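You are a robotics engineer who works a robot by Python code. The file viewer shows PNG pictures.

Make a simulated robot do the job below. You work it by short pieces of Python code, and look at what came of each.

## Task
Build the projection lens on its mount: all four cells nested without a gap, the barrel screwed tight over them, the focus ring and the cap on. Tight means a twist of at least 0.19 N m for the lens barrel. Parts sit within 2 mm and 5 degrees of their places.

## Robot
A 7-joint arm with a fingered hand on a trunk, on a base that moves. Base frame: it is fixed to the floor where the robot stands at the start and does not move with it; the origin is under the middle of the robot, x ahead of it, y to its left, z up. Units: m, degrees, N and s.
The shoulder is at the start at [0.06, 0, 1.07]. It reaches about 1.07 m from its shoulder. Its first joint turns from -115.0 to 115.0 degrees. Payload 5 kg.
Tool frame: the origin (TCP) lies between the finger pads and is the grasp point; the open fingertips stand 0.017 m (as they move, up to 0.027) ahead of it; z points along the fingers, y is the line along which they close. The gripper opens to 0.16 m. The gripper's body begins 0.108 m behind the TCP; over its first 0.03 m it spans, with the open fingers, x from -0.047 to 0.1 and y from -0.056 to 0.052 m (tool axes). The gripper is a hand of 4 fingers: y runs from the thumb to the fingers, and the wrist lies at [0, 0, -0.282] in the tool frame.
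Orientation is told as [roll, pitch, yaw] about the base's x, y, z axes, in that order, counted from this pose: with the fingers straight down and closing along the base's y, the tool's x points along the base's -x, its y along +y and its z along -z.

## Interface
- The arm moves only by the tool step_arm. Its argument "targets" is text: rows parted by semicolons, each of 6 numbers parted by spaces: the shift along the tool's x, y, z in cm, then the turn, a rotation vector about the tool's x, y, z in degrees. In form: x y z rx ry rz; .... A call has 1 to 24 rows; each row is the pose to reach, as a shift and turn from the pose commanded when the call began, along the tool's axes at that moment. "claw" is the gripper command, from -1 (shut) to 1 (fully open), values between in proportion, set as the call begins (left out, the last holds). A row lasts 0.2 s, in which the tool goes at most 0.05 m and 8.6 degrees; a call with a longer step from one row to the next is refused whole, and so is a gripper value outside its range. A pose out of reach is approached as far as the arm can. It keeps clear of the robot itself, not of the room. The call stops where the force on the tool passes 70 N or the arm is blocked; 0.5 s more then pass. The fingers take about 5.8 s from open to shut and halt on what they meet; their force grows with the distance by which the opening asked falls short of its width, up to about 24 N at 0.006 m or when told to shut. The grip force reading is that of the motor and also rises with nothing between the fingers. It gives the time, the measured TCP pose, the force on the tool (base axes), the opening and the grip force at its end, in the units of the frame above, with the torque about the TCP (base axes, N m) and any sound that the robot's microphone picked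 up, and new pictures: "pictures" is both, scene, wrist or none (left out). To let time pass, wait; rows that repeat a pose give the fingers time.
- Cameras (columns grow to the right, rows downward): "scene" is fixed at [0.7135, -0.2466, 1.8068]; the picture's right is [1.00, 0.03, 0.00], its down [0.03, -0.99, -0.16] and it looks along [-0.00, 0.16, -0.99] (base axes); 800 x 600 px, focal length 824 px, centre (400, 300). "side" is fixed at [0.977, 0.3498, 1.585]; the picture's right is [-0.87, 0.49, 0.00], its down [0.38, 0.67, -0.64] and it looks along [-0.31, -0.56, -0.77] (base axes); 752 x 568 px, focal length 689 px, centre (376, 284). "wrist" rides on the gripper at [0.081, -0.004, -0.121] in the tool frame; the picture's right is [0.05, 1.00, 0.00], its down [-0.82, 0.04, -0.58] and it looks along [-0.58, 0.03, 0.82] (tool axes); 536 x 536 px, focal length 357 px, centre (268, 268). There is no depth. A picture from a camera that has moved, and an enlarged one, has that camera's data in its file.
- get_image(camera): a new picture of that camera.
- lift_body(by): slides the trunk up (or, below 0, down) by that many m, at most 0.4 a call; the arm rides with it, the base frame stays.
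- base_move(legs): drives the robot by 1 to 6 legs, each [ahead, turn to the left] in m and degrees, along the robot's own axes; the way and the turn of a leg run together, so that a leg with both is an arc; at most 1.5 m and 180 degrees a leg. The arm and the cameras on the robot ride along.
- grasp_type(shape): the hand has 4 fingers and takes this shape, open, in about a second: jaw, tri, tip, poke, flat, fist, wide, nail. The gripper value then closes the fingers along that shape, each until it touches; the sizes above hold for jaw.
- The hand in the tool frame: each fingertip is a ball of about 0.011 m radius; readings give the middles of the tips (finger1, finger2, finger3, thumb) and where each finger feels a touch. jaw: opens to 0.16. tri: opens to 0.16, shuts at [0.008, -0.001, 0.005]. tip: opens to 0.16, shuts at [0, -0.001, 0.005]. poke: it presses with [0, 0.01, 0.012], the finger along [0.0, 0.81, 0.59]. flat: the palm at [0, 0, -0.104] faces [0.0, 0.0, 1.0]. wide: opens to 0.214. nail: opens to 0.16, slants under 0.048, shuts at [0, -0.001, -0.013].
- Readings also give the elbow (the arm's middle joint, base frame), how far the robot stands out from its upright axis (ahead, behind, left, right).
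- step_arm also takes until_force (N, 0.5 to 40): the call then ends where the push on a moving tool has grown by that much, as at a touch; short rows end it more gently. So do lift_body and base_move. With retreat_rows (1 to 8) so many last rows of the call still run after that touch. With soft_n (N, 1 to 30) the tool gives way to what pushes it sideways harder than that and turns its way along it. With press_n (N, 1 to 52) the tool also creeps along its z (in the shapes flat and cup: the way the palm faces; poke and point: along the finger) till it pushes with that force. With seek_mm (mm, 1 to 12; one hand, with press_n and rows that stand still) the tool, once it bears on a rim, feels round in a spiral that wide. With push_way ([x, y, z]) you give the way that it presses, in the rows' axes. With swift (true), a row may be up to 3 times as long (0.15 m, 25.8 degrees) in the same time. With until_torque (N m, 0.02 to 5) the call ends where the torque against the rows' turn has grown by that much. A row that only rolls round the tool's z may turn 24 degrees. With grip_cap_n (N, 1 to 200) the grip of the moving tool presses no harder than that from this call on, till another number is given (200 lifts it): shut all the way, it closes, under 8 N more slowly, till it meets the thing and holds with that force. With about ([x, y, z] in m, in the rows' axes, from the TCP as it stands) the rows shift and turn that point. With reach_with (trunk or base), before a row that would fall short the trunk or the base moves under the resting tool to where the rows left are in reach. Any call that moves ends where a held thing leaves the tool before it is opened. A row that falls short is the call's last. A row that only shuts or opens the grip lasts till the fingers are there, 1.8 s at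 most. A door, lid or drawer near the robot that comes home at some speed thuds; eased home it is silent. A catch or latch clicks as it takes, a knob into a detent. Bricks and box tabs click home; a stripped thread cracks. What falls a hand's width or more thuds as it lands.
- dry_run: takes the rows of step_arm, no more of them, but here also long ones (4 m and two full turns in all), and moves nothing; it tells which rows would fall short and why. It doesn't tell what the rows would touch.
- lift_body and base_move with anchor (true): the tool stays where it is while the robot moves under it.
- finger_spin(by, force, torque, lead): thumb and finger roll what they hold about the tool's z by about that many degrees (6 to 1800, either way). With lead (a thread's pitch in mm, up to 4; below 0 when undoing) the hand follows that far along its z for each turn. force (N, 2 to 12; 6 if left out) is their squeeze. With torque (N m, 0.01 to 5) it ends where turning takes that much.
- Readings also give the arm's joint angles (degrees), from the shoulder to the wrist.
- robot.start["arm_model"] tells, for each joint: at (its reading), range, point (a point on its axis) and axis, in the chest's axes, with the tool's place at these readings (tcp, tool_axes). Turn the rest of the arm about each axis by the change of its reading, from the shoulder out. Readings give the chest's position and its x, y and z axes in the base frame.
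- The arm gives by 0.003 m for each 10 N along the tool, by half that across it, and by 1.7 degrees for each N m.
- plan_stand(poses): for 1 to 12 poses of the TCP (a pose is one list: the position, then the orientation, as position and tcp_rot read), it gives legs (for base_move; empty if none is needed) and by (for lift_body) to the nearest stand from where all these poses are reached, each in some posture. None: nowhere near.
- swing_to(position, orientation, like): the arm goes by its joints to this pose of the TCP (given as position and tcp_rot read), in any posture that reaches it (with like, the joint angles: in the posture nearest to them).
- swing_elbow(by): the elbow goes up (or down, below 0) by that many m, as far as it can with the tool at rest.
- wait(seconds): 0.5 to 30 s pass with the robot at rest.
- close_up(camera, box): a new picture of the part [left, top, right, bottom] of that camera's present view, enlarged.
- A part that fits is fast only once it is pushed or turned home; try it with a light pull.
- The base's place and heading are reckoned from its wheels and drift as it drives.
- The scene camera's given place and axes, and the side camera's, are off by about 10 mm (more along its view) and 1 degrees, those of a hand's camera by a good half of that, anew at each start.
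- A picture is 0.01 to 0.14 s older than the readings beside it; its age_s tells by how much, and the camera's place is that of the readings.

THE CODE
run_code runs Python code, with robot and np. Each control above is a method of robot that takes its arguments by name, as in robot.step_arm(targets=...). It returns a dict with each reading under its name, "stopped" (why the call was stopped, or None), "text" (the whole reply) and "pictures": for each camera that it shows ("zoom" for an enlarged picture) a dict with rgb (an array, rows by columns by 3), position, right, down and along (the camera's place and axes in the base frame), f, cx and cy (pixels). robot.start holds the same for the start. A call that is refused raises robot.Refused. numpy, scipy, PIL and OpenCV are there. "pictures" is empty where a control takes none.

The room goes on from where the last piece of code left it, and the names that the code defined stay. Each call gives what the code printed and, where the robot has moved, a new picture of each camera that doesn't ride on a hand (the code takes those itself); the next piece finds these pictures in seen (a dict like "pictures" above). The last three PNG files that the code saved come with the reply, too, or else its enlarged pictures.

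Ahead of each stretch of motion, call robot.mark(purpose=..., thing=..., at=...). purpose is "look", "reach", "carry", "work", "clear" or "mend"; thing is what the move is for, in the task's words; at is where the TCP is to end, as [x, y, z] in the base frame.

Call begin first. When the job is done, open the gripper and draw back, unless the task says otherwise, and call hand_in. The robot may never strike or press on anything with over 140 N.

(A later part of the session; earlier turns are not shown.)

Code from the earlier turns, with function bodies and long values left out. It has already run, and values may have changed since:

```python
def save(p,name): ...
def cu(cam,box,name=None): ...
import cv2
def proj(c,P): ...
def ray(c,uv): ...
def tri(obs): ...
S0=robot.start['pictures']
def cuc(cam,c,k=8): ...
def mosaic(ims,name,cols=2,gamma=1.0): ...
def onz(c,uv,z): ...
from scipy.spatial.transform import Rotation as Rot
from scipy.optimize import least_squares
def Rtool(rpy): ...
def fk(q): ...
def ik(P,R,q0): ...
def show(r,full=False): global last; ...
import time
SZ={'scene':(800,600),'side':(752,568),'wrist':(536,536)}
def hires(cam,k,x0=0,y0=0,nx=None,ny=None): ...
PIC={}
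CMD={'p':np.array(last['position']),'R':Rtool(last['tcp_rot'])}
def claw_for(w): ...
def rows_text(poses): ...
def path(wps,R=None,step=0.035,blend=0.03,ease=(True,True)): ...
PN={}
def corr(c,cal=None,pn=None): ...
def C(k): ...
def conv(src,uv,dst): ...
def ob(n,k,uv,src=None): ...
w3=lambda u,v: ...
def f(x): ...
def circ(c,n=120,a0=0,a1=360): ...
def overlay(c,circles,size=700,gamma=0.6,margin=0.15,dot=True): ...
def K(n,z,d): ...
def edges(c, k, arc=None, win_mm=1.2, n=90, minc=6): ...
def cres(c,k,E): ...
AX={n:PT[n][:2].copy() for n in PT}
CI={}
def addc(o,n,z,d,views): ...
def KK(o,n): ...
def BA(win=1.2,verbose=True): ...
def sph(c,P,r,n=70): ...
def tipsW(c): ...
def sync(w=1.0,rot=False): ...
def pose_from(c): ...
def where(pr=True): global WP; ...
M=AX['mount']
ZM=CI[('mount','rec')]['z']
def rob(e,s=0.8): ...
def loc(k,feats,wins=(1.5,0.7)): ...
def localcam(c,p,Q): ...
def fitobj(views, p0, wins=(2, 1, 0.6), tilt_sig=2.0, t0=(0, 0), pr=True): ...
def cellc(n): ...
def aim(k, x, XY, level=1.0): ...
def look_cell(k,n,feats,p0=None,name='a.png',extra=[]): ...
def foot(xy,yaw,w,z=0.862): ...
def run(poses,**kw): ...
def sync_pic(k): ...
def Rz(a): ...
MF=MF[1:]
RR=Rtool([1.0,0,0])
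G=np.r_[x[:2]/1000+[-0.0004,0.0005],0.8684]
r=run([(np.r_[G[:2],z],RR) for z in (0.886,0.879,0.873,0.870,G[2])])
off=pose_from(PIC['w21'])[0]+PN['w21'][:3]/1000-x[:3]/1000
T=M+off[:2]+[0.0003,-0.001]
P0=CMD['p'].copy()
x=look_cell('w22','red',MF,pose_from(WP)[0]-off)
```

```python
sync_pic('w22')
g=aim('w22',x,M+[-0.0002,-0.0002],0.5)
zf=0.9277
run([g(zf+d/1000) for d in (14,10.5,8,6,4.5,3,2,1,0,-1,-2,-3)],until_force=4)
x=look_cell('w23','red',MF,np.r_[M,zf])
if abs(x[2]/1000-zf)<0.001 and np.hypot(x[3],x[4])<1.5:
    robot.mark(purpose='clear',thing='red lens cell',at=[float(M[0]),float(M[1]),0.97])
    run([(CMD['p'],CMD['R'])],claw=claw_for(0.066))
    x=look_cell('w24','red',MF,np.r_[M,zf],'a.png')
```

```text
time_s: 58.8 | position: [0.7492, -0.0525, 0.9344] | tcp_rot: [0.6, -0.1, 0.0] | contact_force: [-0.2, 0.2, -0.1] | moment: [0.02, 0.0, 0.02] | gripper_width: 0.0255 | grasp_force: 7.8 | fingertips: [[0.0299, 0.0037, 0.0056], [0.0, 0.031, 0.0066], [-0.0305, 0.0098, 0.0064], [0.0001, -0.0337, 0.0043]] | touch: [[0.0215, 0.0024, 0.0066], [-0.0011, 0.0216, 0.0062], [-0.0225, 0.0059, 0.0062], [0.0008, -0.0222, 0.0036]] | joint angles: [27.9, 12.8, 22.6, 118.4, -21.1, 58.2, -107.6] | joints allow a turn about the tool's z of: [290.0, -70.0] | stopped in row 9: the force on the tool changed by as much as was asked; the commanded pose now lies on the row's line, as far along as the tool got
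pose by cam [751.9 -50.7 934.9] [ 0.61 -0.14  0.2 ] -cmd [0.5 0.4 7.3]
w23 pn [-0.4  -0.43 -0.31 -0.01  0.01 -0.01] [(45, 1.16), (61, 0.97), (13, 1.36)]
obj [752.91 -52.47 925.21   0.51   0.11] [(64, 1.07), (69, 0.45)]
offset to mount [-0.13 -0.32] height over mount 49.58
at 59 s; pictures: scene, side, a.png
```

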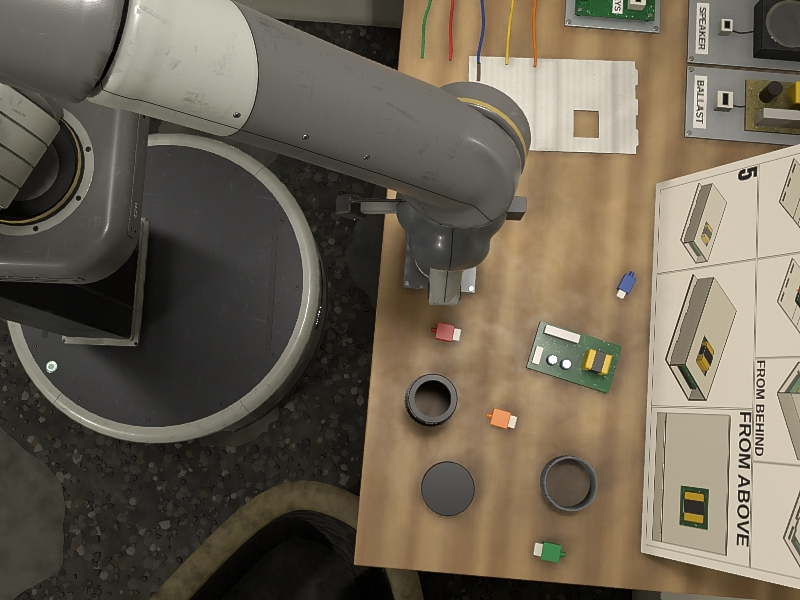

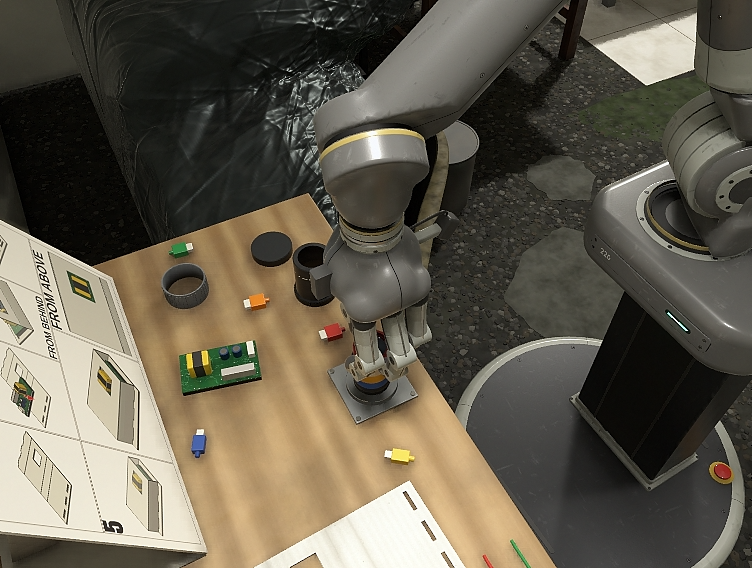

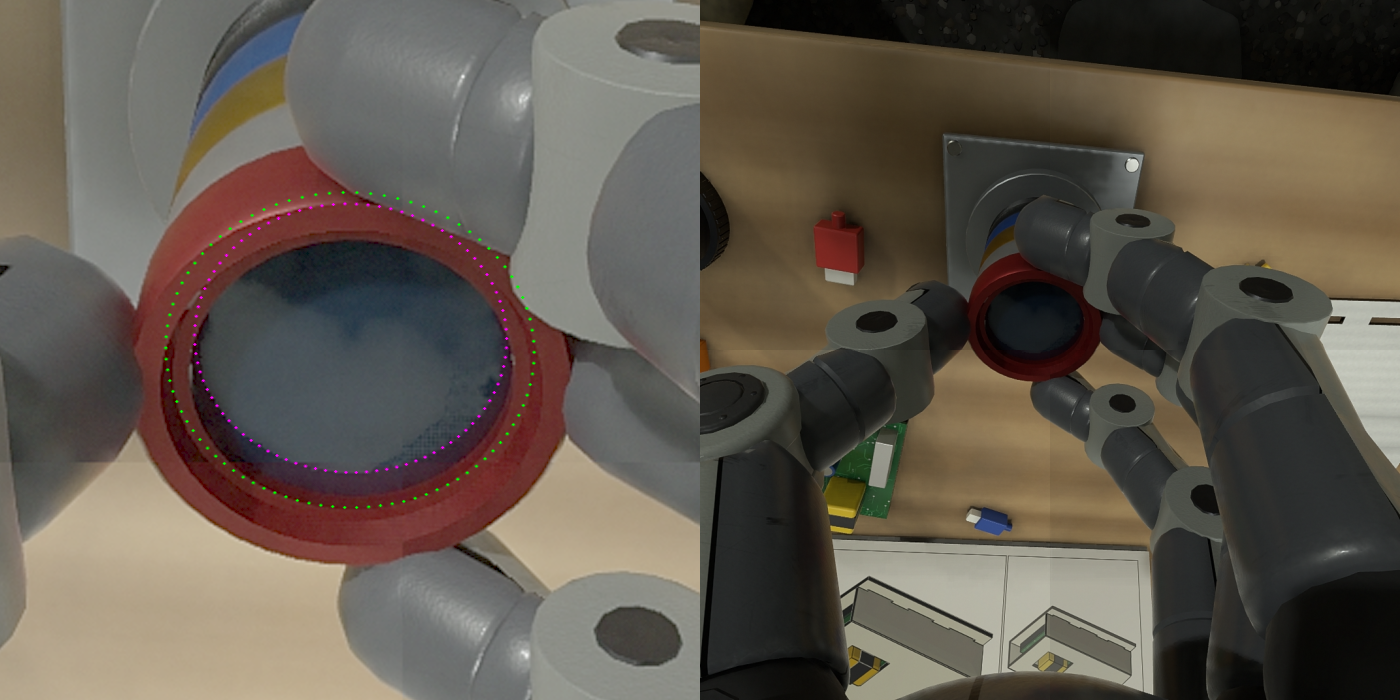

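```python
def loc2(k,feats,span=3.0):
    best=None
    for dx in np.arange(-span,span+.1,1.0):
        for dy in np.arange(-span,span+.1,1.0):
            pn=np.array([dx,dy,0,0,0,0.])
            for win in (0.9,0.5):
                c=corr(PIC[k],None,pn);ED=[(KK(o,n),edges(c,KK(o,n),arc,min(win,CI[(o,n)]['r']*300),n=40 if arc is None else 90)) for o,n,arc in feats];ED=[e for e in ED if len(e[1])]
                f=lambda x:np.concatenate([x/np.array([1.2,1.2,.8,.08,.08,.08])]+[rob(cres(corr(PIC[k],None,x),kk,E)) for kk,E in ED])
                pn=least_squares(f,pn,max_nfev=15).x
            sc_=sum((np.abs(cres(corr(PIC[k],None,pn),kk,E))<0.7).sum() for kk,E in ED)
            if best is None or sc_>best[0]: best=(sc_,pn)
    PN[k]=best[1];print('loc2',best[0],best[1].round(2))
t=time.time();loc2('w23',MF);print(time.time()-t)
x,cv=fitobj([(C('w23'),cellc('red'))],pose_from(PIC['w23'])[0]+PN['w23'][:3]/1000-off)
print('offset',x[:2]-M*1000,x[2])
mosaic([overlay(C('w23'),cv+[KK('bolt0','top'),KK('bolt3','top'),KK('mount','disc'),np.r_[0.7541,-0.05235,0.9157,0.022]],1000,0.5,0.05)],'a.png',1)
```

```text
loc2 80 [-1.89 -1.17 -0.49  0.01  0.   -0.05]
3.9377317428588867
obj [751.64 -52.94 932.03  -0.1    1.49] [(80, 0.12), (89, 0.08)]
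offset [-1.4024997 -0.7870474] 932.0329954677396
at 59 s; pictures: a.png
```

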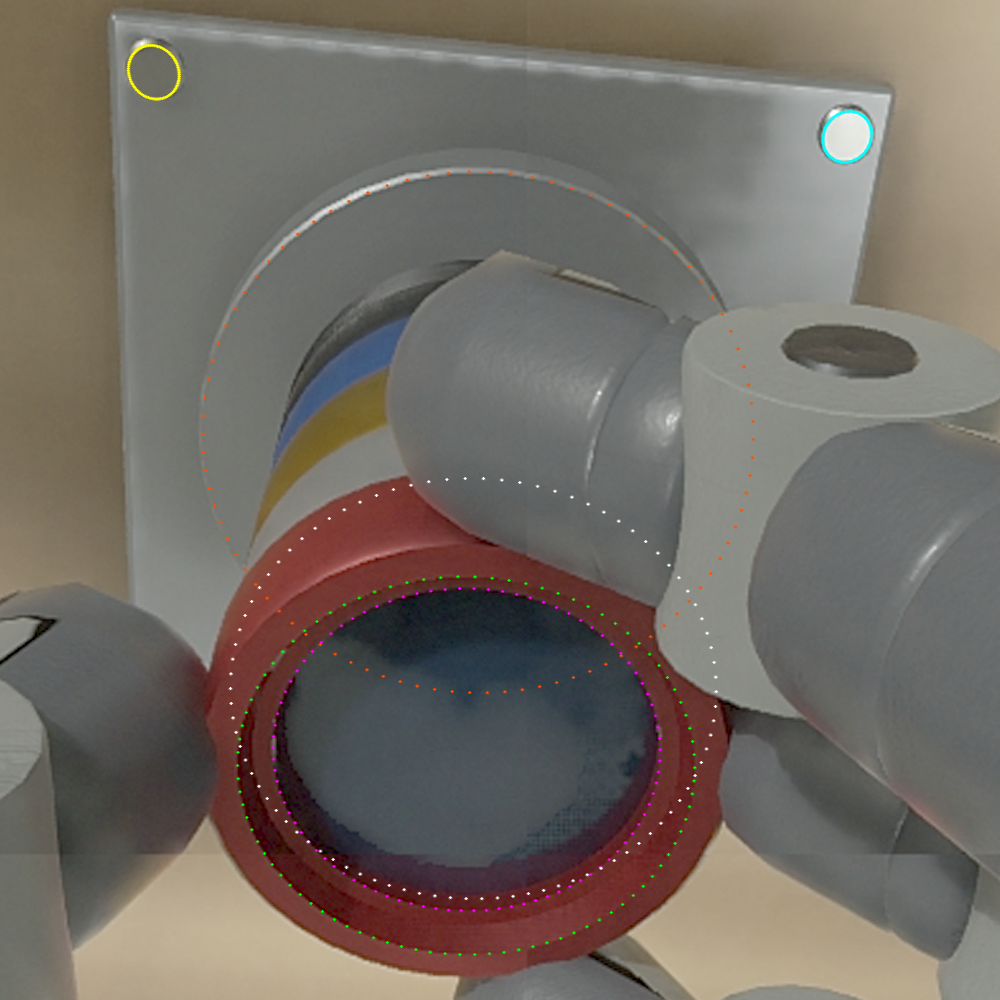

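```python
def look_cell(k,n,feats,p0=None,name='a.png',extra=[]):
    PIC[k]=hires('wrist',2,0,0,2,2);loc2(k,feats,2)
    x,cv=fitobj([(C(k),cellc(n))],pose_from(PIC[k])[0]+PN[k][:3]/1000-off if p0 is None else p0)
    print('offset to mount',(x[:2]-M*1000).round(2),'height over mount %.2f'%(x[2]-ZM*1000))
    mosaic([overlay(C(k),cv+extra,700,0.5,0.45 if not extra else 0.1),cv2.resize(PIC[k]['rgb'],(700,700),interpolation=cv2.INTER_AREA)],name,2)
    return x
sync_pic('w23')
robot.mark(purpose='mend',thing='red lens cell',at=[float(M[0]),float(M[1]),0.9305])
g=aim('w23',x,M+[0.0008,-0.0002],0.6)
run([g(zf+d/1000) for d in (5.3,4.6,3.5,2.3,1,0,-1,-2,-3)],until_force=4)
x=look_cell('w24','red',MF)
if abs(x[2]/1000-zf)<0.001 and np.hypot(x[3],x[4])<1.5:
    robot.mark(purpose='clear',thing='red lens cell',at=[float(M[0]),float(M[1]),0.97])
    run([(CMD['p'],CMD['R'])],claw=claw_for(0.066))
    x=look_cell('w25','red',MF,x[:3]/1000,'a.png')
```

```text
time_s: 61.1 | position: [0.752, -0.0503, 0.9296] | tcp_rot: [0.6, -0.9, 0.1] | contact_force: [-0.2, -0.2, 1.0] | moment: [0.03, -0.05, 0.01] | gripper_width: 0.025 | grasp_force: 8.2 | fingertips: [[0.0299, 0.0037, 0.0056], [0.0, 0.031, 0.0066], [-0.0307, 0.0083, 0.0064], [0.0001, -0.0337, 0.0043]] | touch: [[0.0224, 0.0023, 0.0059], [-0.0007, 0.0215, 0.0051], [-0.022, 0.006, 0.0052], [0.001, -0.021, 0.0043]] | joint angles: [27.8, 13.0, 22.6, 118.9, -20.7, 56.3, -106.9] | joints allow a turn about the tool's z of: [290.0, -70.0] | stopped in row 9: the force on the tool changed by as much as was asked; the commanded pose now lies on the row's line, as far along as the tool got
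pose by cam [753.5 -51.1 930.2] [ 0.65 -0.96  0.15] -cmd [1.3 0.2 3.2]
loc2 82 [-0.4   0.2  -0.62  0.01 -0.01 -0.03]
obj [754.62 -52.06 927.36   0.    -0.15] [(79, 0.13), (90, 0.08)]
offset to mount [1.58 0.09] height over mount 51.73
time_s: 62.6 | position: [0.7521, -0.0503, 0.9291] | tcp_rot: [0.6, -0.9, 0.1] | contact_force: [0.3, -0.4, 0.1] | mean force: [-0.26, 0.06, 0.73] | moment: [0.01, 0.02, 0.01] | gripper_width: 0.0662 | grasp_force: 0.0 | fingertips: [[0.0302, 0.0438, 0.0061], [-0.0003, 0.0444, 0.0069], [-0.0295, 0.0435, 0.0064], [-0.0005, -0.0456, 0.0038]] | joint angles: [27.8, 13.1, 22.6, 118.9, -20.7, 56.3, -106.8] | joints allow a turn about the tool's z of: [290.0, -70.0]
pose by cam [753.6 -51.1 929.8] [ 0.66 -0.92  0.15] -cmd [ 0.1  0.  -0.4]
loc2 66 [-0.59  0.33 -0.58  0.01 -0.   -0.01]
obj [754.46 -51.94 927.45  -0.01  -0.18] [(90, 0.12), (90, 0.08)]
offset to mount [1.42 0.21] height over mount 51.82
at 63 s; pictures: scene, side, a.png
```

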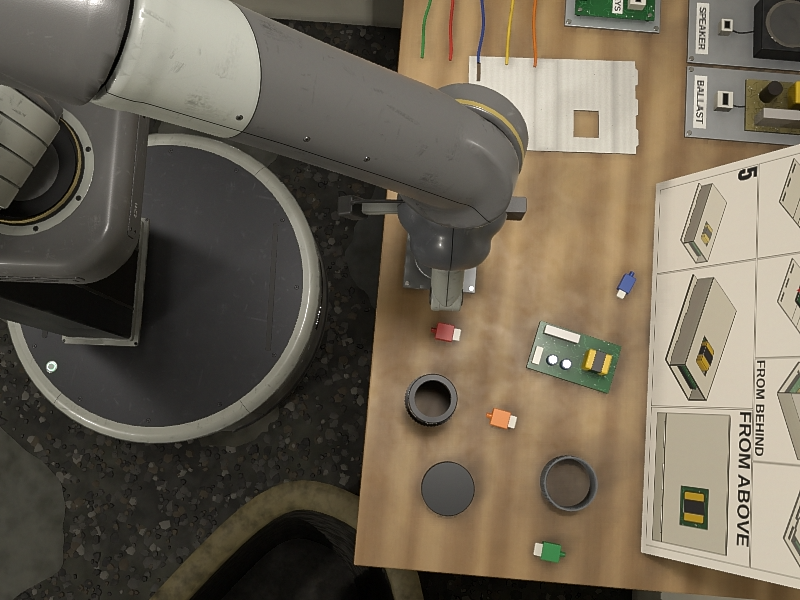

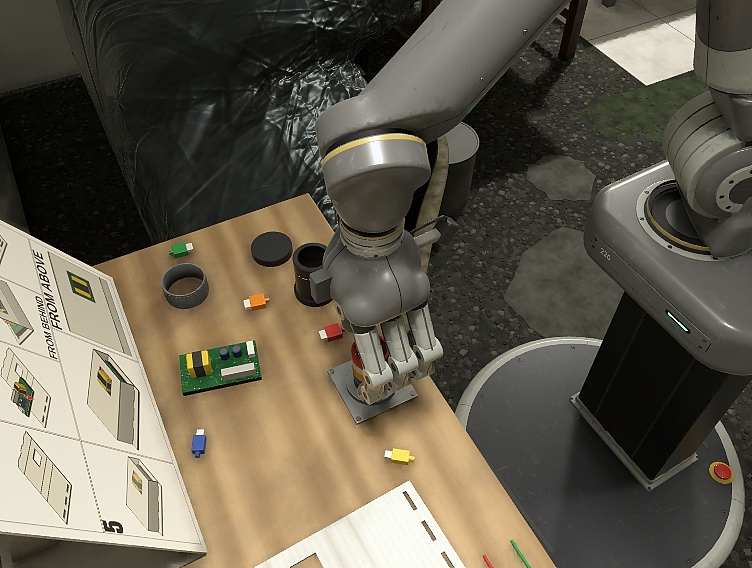

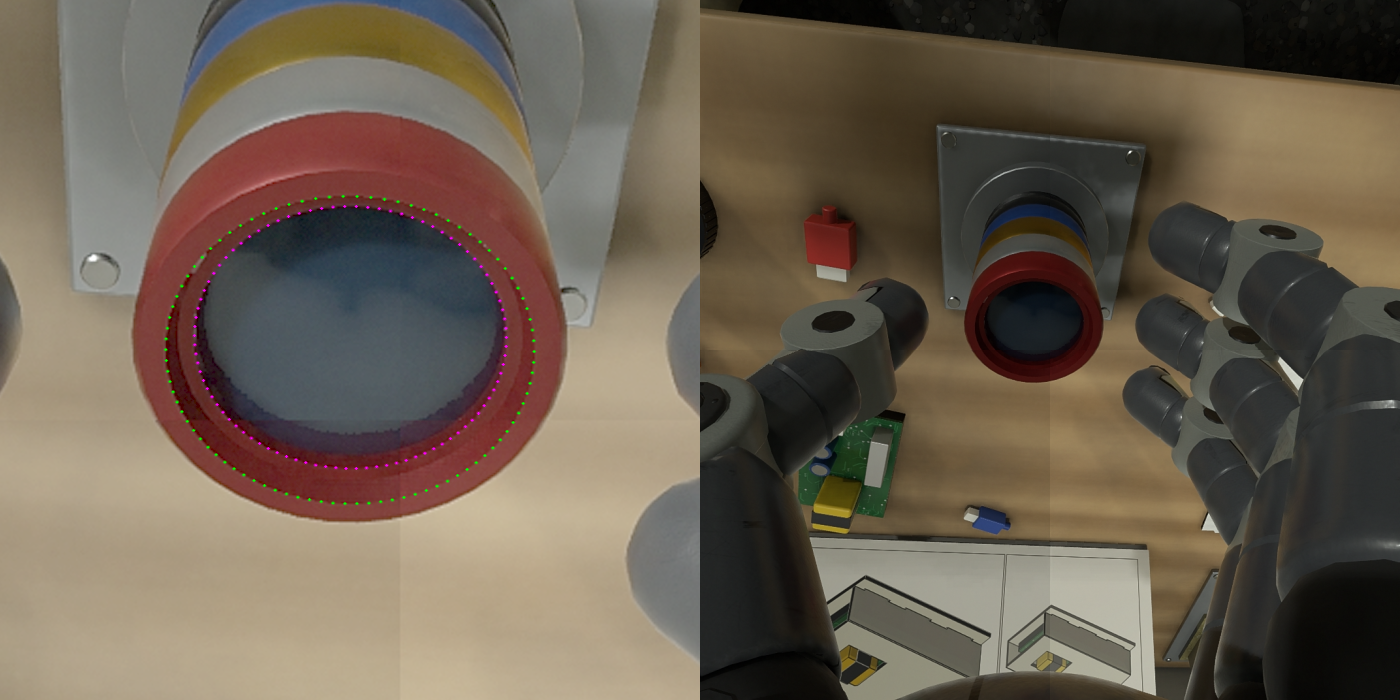

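```python
sync_pic('w25');XRED=x.copy()
Bc=AX['barrel'];print(Bc,{k:(round(v['z'],4),round(v['r']*2000,1)) for k,v in CI.items() if k[0] in('barrel','ring','cap','mount')})
RB=Rtool([0,0,0])
robot.mark(purpose='reach',thing='lens barrel',at=[float(Bc[0]),float(Bc[1]),0.908])
run(path([[*CMD['p'][:2],0.968],[Bc[0],Bc[1],0.972],[Bc[0],Bc[1],0.947]],RB,step=0.03,blend=0.02))
PIC['w26']=hires('wrist',2,0,0,2,2)
loc2('w26',[('barrel','in',None),('barrel','line','near'),('barrel','bot','near')],2)
print(pose_from(PIC['w26'])[0]*1000+PN['w26'][:3])
PIC['sd26']=hires('side',8,325,322,1,1)
mosaic([overlay(C('w26'),[KK('barrel',n) for n in ('in','line','bot')],700,0.5,0.4)],'a.png',1)
PIC['sc26']=hires('scene',8,395,212,1,1)
mosaic([PIC['sd26'],PIC['sc26']],'b.png',2,0.6)
```

```text
[ 0.74649557 -0.22012501] {('mount', 'rec'): (np.float64(0.8756), np.float64(28.3)), ('mount', 'disc'): (np.float64(0.8613), np.float64(63.1)), ('mount', 'discb'): (np.float64(0.8539), np.float64(63.7)), ('barrel', 'in'): (np.float64(0.9193), np.float64(38.7)), ('barrel', 'line'): (np.float64(0.9033), np.float64(51.9)), ('barrel', 'bot'): (np.float64(0.8504), np.float64(58.0)), ('ring', 'in'): (np.float64(0.8775), np.float64(56.3)), ('ring', 'botin'): (np.float64(0.8507), np.float64(54.5)), ('cap', 'top'): (np.float64(0.8628), np.float64(56.9)), ('cap', 'bot'): (np.float64(0.8502), np.float64(58.8))}
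time_s: 65.0 | position: [0.7475, -0.2187, 0.9489] | tcp_rot: [0.3, 0.1, 0.2] | contact_force: [0.5, -0.1, -0.1] | moment: [-0.02, 0.0, -0.03] | gripper_width: 0.0658 | grasp_force: 0.0 | fingertips: [[0.0302, 0.0438, 0.0061], [-0.0003, 0.0444, 0.0069], [-0.0295, 0.0435, 0.0064], [-0.0005, -0.0456, 0.0038]] | joint angles: [39.9, 17.2, 14.8, 109.5, -22.1, 63.4, -129.9] | joints allow a turn about the tool's z of: [360.0, -50.0]
pose by cam [ 746.6 -218.1  947.9] [ 0.29 -0.02  0.18] -cmd [0.1 2.  0.9]
loc2 93 [-0.08 -0.59  0.06  0.01 -0.01  0.  ]
[ 746.54953993 -218.72487306  947.91882746]
at 65 s; pictures: scene, side, a.png, b.png
```

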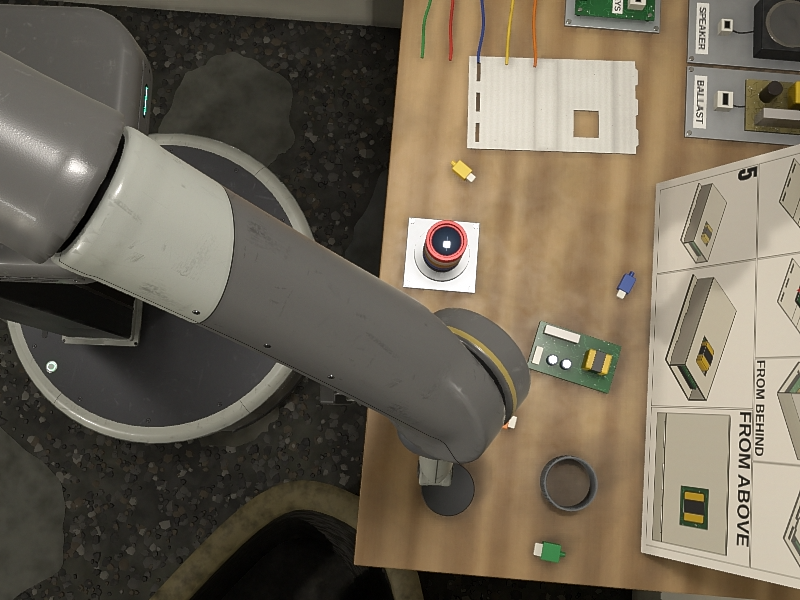

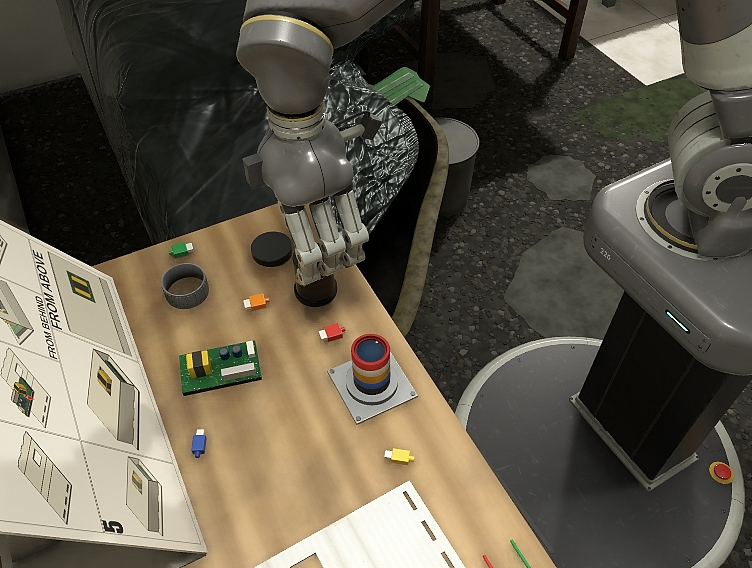

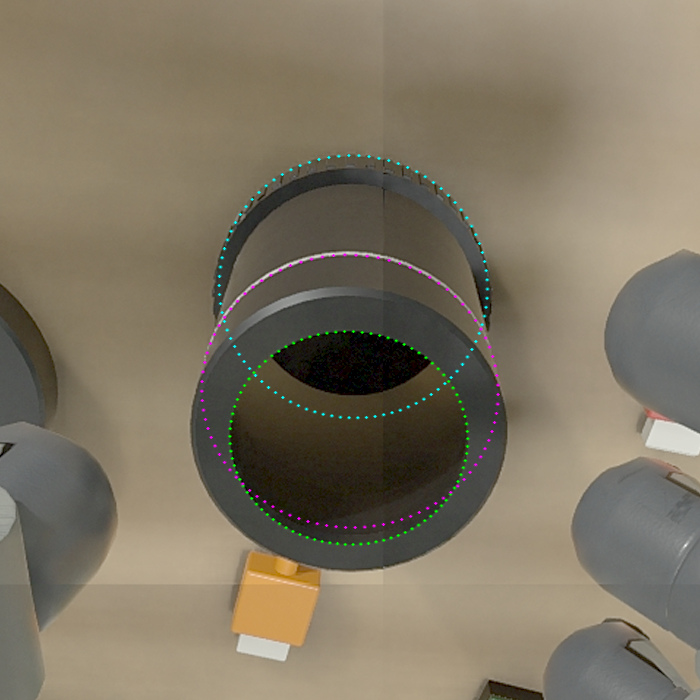

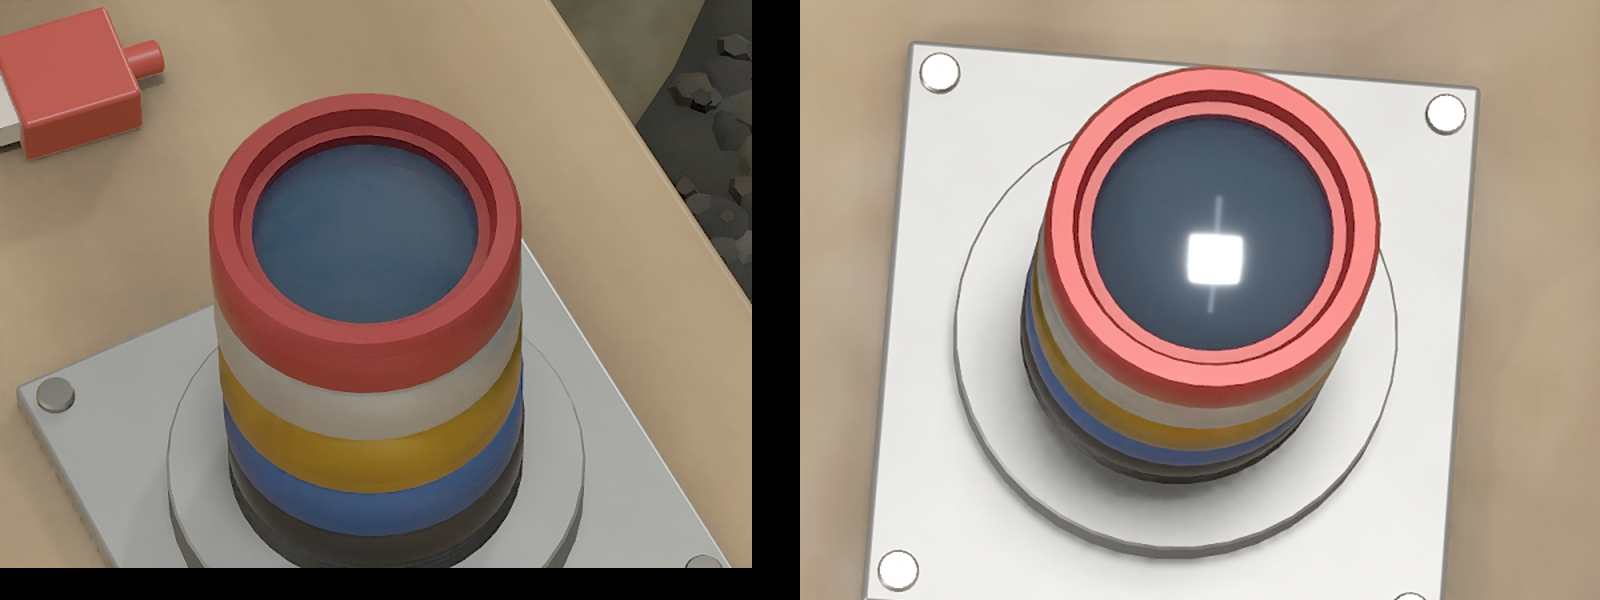

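```python
xr,_=fitobj([(C('sc26'),cellc('red')),(C('sd26'),cellc('red'))],XRED[:3]/1000);print(xr[:2]-M*1000)
sync_pic('w26')
G=np.r_[Bc+[-0.0003,0.0005],0.908]
r=run(path([[*G[:2],0.935],G],RB,step=0.012))
run([(G,RB)],claw=-1,grip_cap_n=20)
zb=CI[('barrel','in')]['z']
BARC=[(CI[('barrel',n)]['z']-zb,CI[('barrel',n)]['r'],a) for n,a in (('in',None),('line','near'),('bot','near'))]
PIC['w27']=hires('wrist',2,0,0,2,2)
x,cv=fitobj([(C('w27'),BARC)],np.r_[Bc,zb])
mosaic([overlay(C('w27'),cv,700,0.5,0.4)],'a.png',1)
```

```text
obj [754.65 -51.93 927.59  -0.13   0.05] [(90, 0.23), (90, 0.23), (74, 0.2), (90, 0.13)]
[1.60993245 0.21900607]
time_s: 66.6 | position: [0.7461, -0.2208, 0.9071] | tcp_rot: [-0.2, 0.0, -0.4] | contact_force: [0.6, -0.8, -0.8] | moment: [0.0, 0.0, -0.02] | gripper_width: 0.0658 | grasp_force: 0.0 | fingertips: [[0.0302, 0.0438, 0.0061], [-0.0003, 0.0444, 0.0069], [-0.0295, 0.0435, 0.0064], [-0.0005, -0.0456, 0.0038]] | joint angles: [39.1, 20.5, 14.1, 111.7, -21.8, 56.7, -125.9] | joints allow a turn about the tool's z of: [360.0, -70.0]
pose by cam [ 746.6 -220.2  907.5] [-0.09  0.04 -0.31] -cmd [ 0.4 -0.6 -0.5]
time_s: 69.7 | position: [0.746, -0.221, 0.907] | tcp_rot: [-0.2, 0.0, -0.4] | contact_force: [-0.2, 0.7, -0.3] | mean force: [0.23, 0.01, 0.11] | moment: [0.03, 0.0, 0.01] | gripper_width: 0.0337 | grasp_force: 13.5 | fingertips: [[0.0296, 0.0178, 0.0056], [-0.0002, 0.0341, 0.0063], [-0.03, 0.0113, 0.0061], [0.0009, -0.0367, 0.0037]] | touch: [[0.0226, 0.0149, 0.0065], [0.0003, 0.0248, 0.0056], [-0.0236, 0.0085, 0.0059], [0.0, -0.0262, 0.0043]] | joint angles: [39.1, 20.5, 14.1, 111.7, -21.8, 56.6, -125.9] | joints allow a turn about the tool's z of: [360.0, -70.0]
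pose by cam [ 746.5 -220.4  907.3] [-0.09  0.02 -0.31] -cmd [ 0.3 -0.8 -0.7]
obj [ 745.62 -221.75  920.03   -0.29   -0.27] [(90, 0.13), (27, 0.3), (24, 0.38)]
at 70 s; pictures: scene, side, a.png
```

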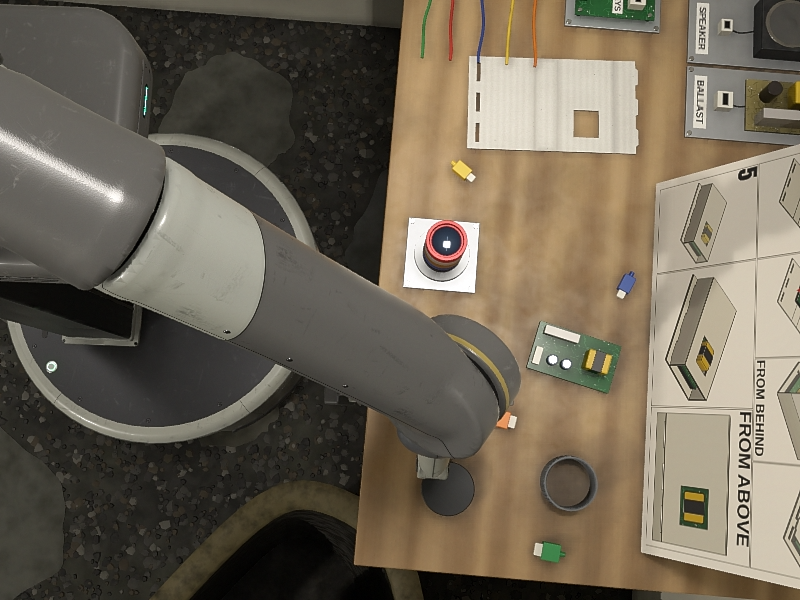

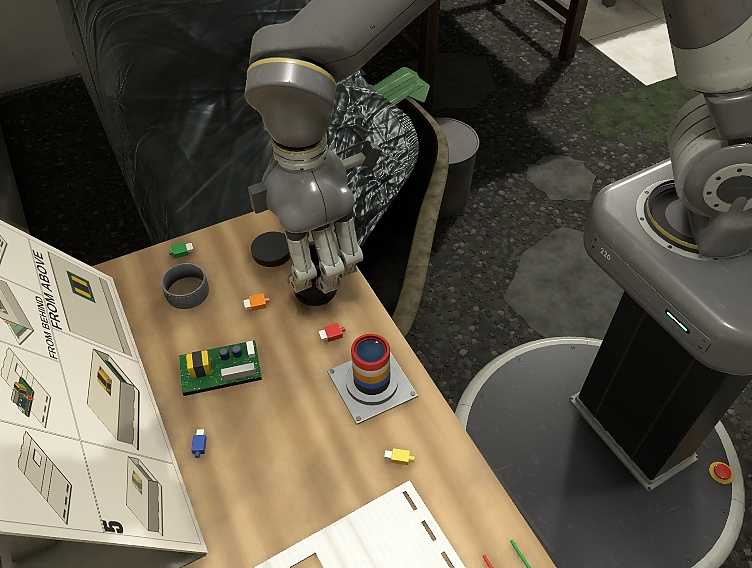

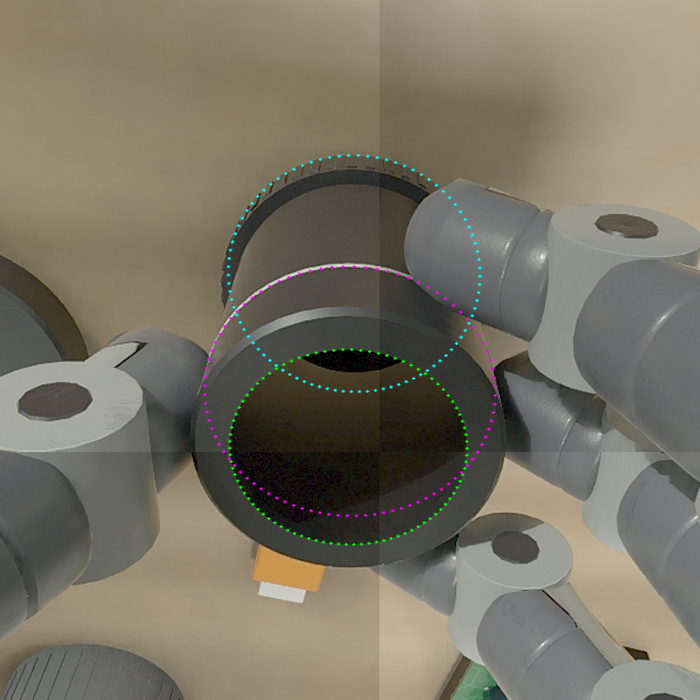

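```python
sync_pic('w27')
offT=CMD['R'].T@(x[:3]/1000-CMD['p']);print('barrel top in tool',offT*1000)
R45=Rz(45)@CMD['R'];S=xr[:2]/1000
T=S-(R45@offT)[:2]
robot.mark(purpose='carry',thing='lens barrel',at=[float(M[0]),float(M[1]),0.922])
run(path([[*CMD['p'][:2],0.99],[T[0],T[1]-0.07,1.012],[*T,1.012],[*T,0.994]],R45,step=0.03,blend=0.03))
def look_obj(k,circles,feats,offT,span=2,t0=(0,0),extra=[],name='a.png',side=None):
    PIC[k]=hires('wrist',2,0,0,2,2)
    if feats: loc2(k,feats,span)
    p,R=pose_from(PIC[k]);p=p+PN.get(k,np.zeros(6))[:3]/1000
    x,cv=fitobj([(C(k),circles)],p+R@offT,t0=t0)
    print('offset to mount',(x[:2]-M*1000).round(2),'in tool',(R.T@(x[:3]-p*1000)).round(2))
    PIC['s'+k]=hires('side',6,310,300,1,1) if side is None else hires('side',*side,1,1)
    mosaic([overlay(C(k),cv+extra+[KK(o,n) for o,n,a in feats],800,0.5,0.08),overlay(C('s'+k),cv+extra,800,0.5,0.08)],name,2)
    return x
MF4=[('bolt0','top',None),('bolt3','top',None),('bolt2','top',None),('mount','disc',(170,290))]
x=look_obj('w28',BARC,MF4,offT,extra=[np.r_[S,0.9276,0.022]])
```

```text
barrel top in tool [  0.85628563  -1.35520881 -12.76893589]
time_s: 72.4 | position: [0.7532, -0.0512, 0.9939] | tcp_rot: [-0.2, 0.1, 44.7] | contact_force: [0.1, -0.5, -0.9] | moment: [-0.02, -0.03, -0.01] | gripper_width: 0.0332 | grasp_force: 20.1 | fingertips: [[0.0296, 0.0178, 0.0056], [-0.0002, 0.0341, 0.0063], [-0.03, 0.0113, 0.0061], [0.0002, -0.0354, 0.0038]] | touch: [[0.0232, 0.0153, 0.0058], [0.0004, 0.0249, 0.0062], [-0.0233, 0.0081, 0.0053], [-0.0008, -0.0266, 0.0043]] | joint angles: [31.6, 8.5, 26.8, 114.0, -23.6, 68.6, -155.9] | joints allow a turn about the tool's z of: [330.0, -20.0]
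pose by cam [753.  -51.6 992.9] [-0.22  0.1  44.73] -cmd [-1.3 -1.2 -1.1]
loc2 111 [-1.2  -1.16  0.46 -0.01  0.    0.02]
obj [ 751.84  -54.13 1006.37   -0.33   -0.85] [(88, 0.13), (29, 0.34), (24, 0.58)]
offset to mount [-1.2  -1.97] in tool [  0.95  -1.06 -12.96]
at 72 s; pictures: scene, side, a.png
```

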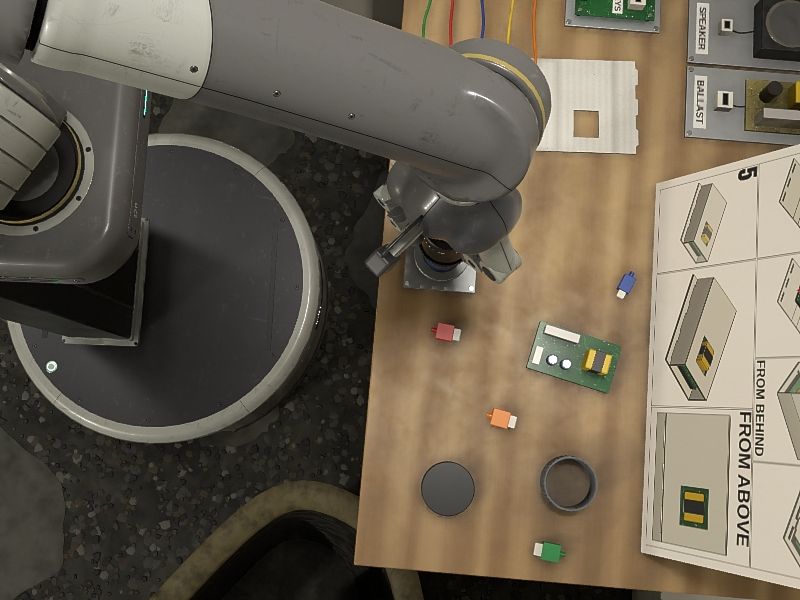

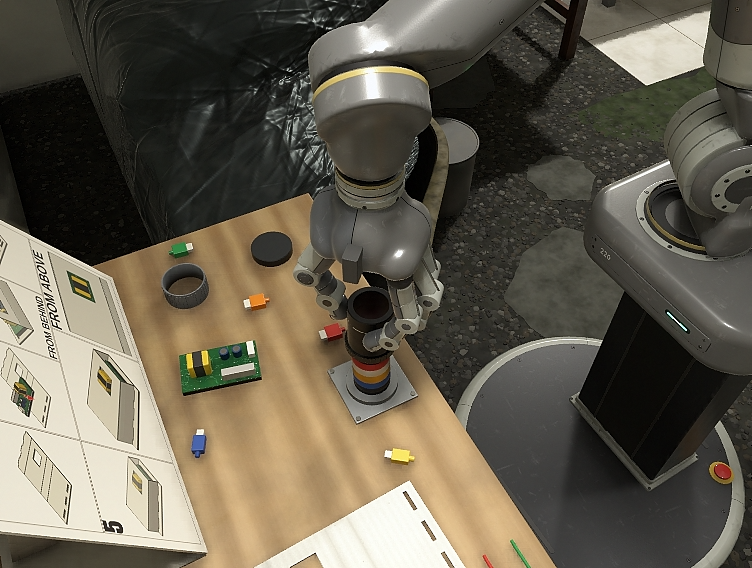

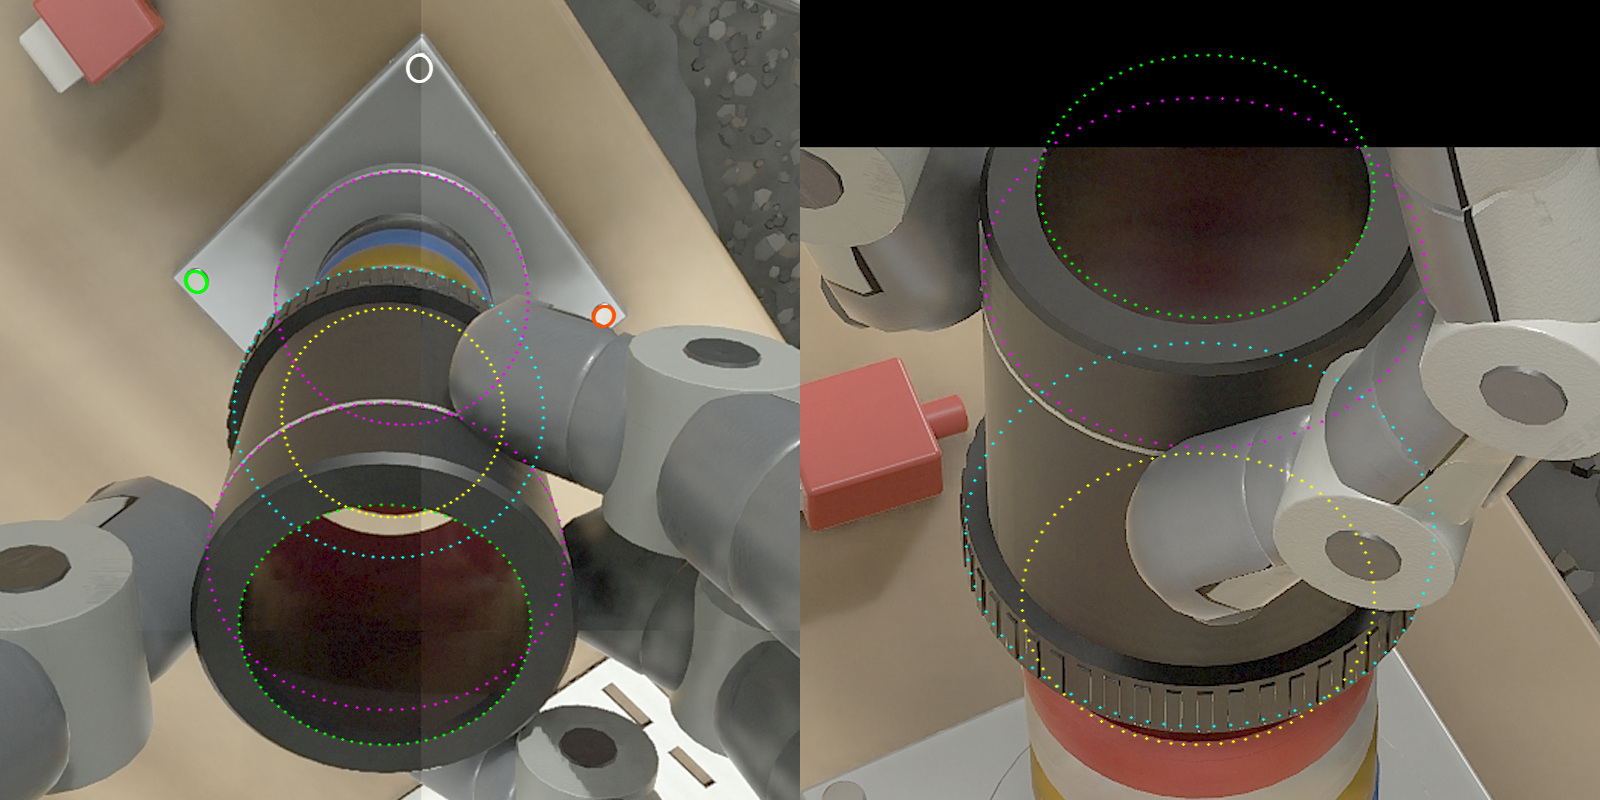

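```python
def zoom_at(cam,P,k=7):
    c0=corr({**S0[cam],'cam':cam});u=proj(c0,np.array(P));W,H=SZ[cam]
    z=dict(cuc(cam,(float(u[0]),float(u[1])),k));z['cam']=cam;return corr(z)
def barrel_all(k,x,name='a.png',extra=[]):
    P=x[:3]/1000-[0,0,0.035];a=zoom_at('side',P,5);b=zoom_at('scene',P,6)
    sdC=[(BARC[0][0],BARC[0][1],None),(BARC[1][0],BARC[1][1],(-15,40)),(BARC[2][0],BARC[2][1],(5,105))]
    scC=[(BARC[1][0],BARC[1][1],(215,280)),(BARC[2][0],BARC[2][1],(215,300))]
    x1,_=fitobj([(a,sdC),(b,scC)],x[:3]/1000,wins=(1.2,0.6),t0=x[3:])
    x2,cv=fitobj([(C(k),BARC),(a,sdC),(b,scC)],x[:3]/1000,wins=(1.2,0.6),t0=x[3:])
    for y in (x,x1,x2):
        bot=y[:3]+Rot.from_rotvec([y[3],y[4],0],degrees=True).apply([0,0,BARC[2][0]*1000]);print('top off',(y[:2]-M*1000).round(2),'bottom off',(bot[:2]-M*1000).round(2),'bottom z %.1f'%bot[2],'tilt',y[3:].round(2))
    mosaic([overlay(c,cv+extra,530,0.5,0.08) for c in (C(k),a,b)],name,3);return x2
x2=barrel_all('w28',x)
```

```text
obj [ 752.31  -54.19 1005.38   -0.24   -0.68] [(90, 0.1), (9, 0.19), (24, 0.36), (16, 0.32), (13, 1.11)]
obj [ 752.32  -53.94 1005.66   -0.4    -0.68] [(88, 0.74), (28, 0.68), (25, 0.48), (90, 0.35), (7, 0.36), (24, 0.66), (16, 1.19), (13, 0.91)]
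top off [-1.2  -1.97] bottom off [-0.18 -2.37] bottom z 937.5 tilt [-0.33 -0.85]
top off [-0.73 -2.03] bottom off [ 0.08 -2.33] bottom z 936.5 tilt [-0.24 -0.68]
top off [-0.72 -1.79] bottom off [ 0.1  -2.27] bottom z 936.8 tilt [-0.4  -0.68]
at 72 s; pictures: a.png
```

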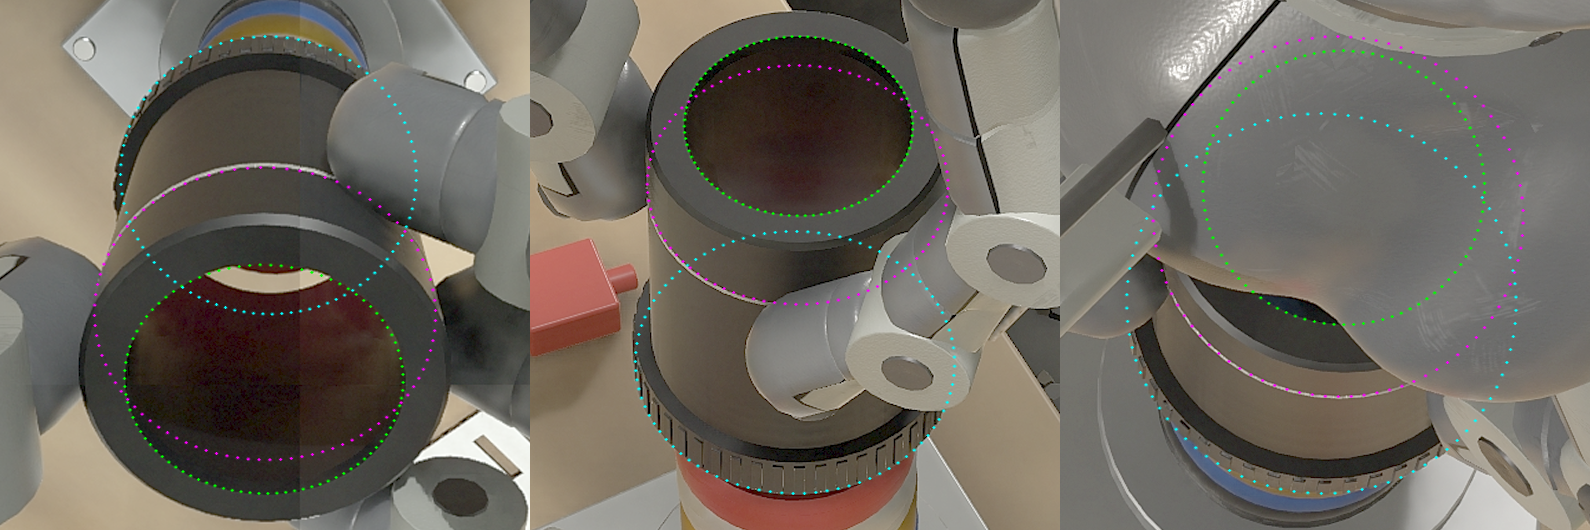

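```python
sync_pic('w28');HB=-BARC[2][0]
g=aim('w28',x2,M+[0.0013,0.0002],1.0)
run([g(0.9276+HB+d/1000) for d in (6.5,3.5,1.8)])
x=look_obj('w29',BARC,MF4,offT);x2=barrel_all('w29',x)
```

```text
time_s: 73.2 | position: [0.7557, -0.0494, 0.9864] | tcp_rot: [0.3, 0.0, 44.7] | contact_force: [0.1, 0.2, -1.8] | moment: [0.02, 0.0, -0.01] | gripper_width: 0.0332 | grasp_force: 20.0 | fingertips: [[0.0296, 0.0178, 0.0056], [-0.0002, 0.0341, 0.0063], [-0.03, 0.0113, 0.0061], [0.0002, -0.0354, 0.0038]] | touch: [[0.0225, 0.0145, 0.0058], [0.0002, 0.025, 0.0064], [-0.0221, 0.0078, 0.0067], [-0.0003, -0.0259, 0.0042]] | joint angles: [31.4, 9.8, 26.8, 113.7, -23.6, 68.2, -155.4] | joints allow a turn about the tool's z of: [330.0, -20.0]
pose by cam [756.3 -48.7 986.6] [ 0.52  0.14 44.69] -cmd [2.6 2.  0.6]
loc2 105 [-1.64 -1.54  0.37 -0.01  0.01  0.04]
obj [754.78 -51.72 999.97   0.16  -0.34] [(89, 0.13), (28, 0.42), (25, 0.46)]
offset to mount [1.74 0.43] in tool [  0.97  -1.06 -12.97]
obj [754.95 -51.76 998.74   0.26  -0.28] [(90, 0.08), (10, 1.41), (23, 0.18), (16, 0.28), (18, 0.37)]
obj [755.1  -51.46 999.2    0.04  -0.26] [(89, 0.86), (26, 0.15), (25, 0.37), (90, 0.18), (10, 0.5), (23, 0.44), (16, 2.33), (19, 1.01)]
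top off [1.74 0.43] bottom off [2.16 0.63] bottom z 931.1 tilt [ 0.16 -0.34]
top off [1.91 0.39] bottom off [2.25 0.7 ] bottom z 929.8 tilt [ 0.26 -0.28]
top off [2.06 0.7 ] bottom off [2.37 0.74] bottom z 930.3 tilt [ 0.04 -0.26]
at 73 s; pictures: scene, side, a.png
```

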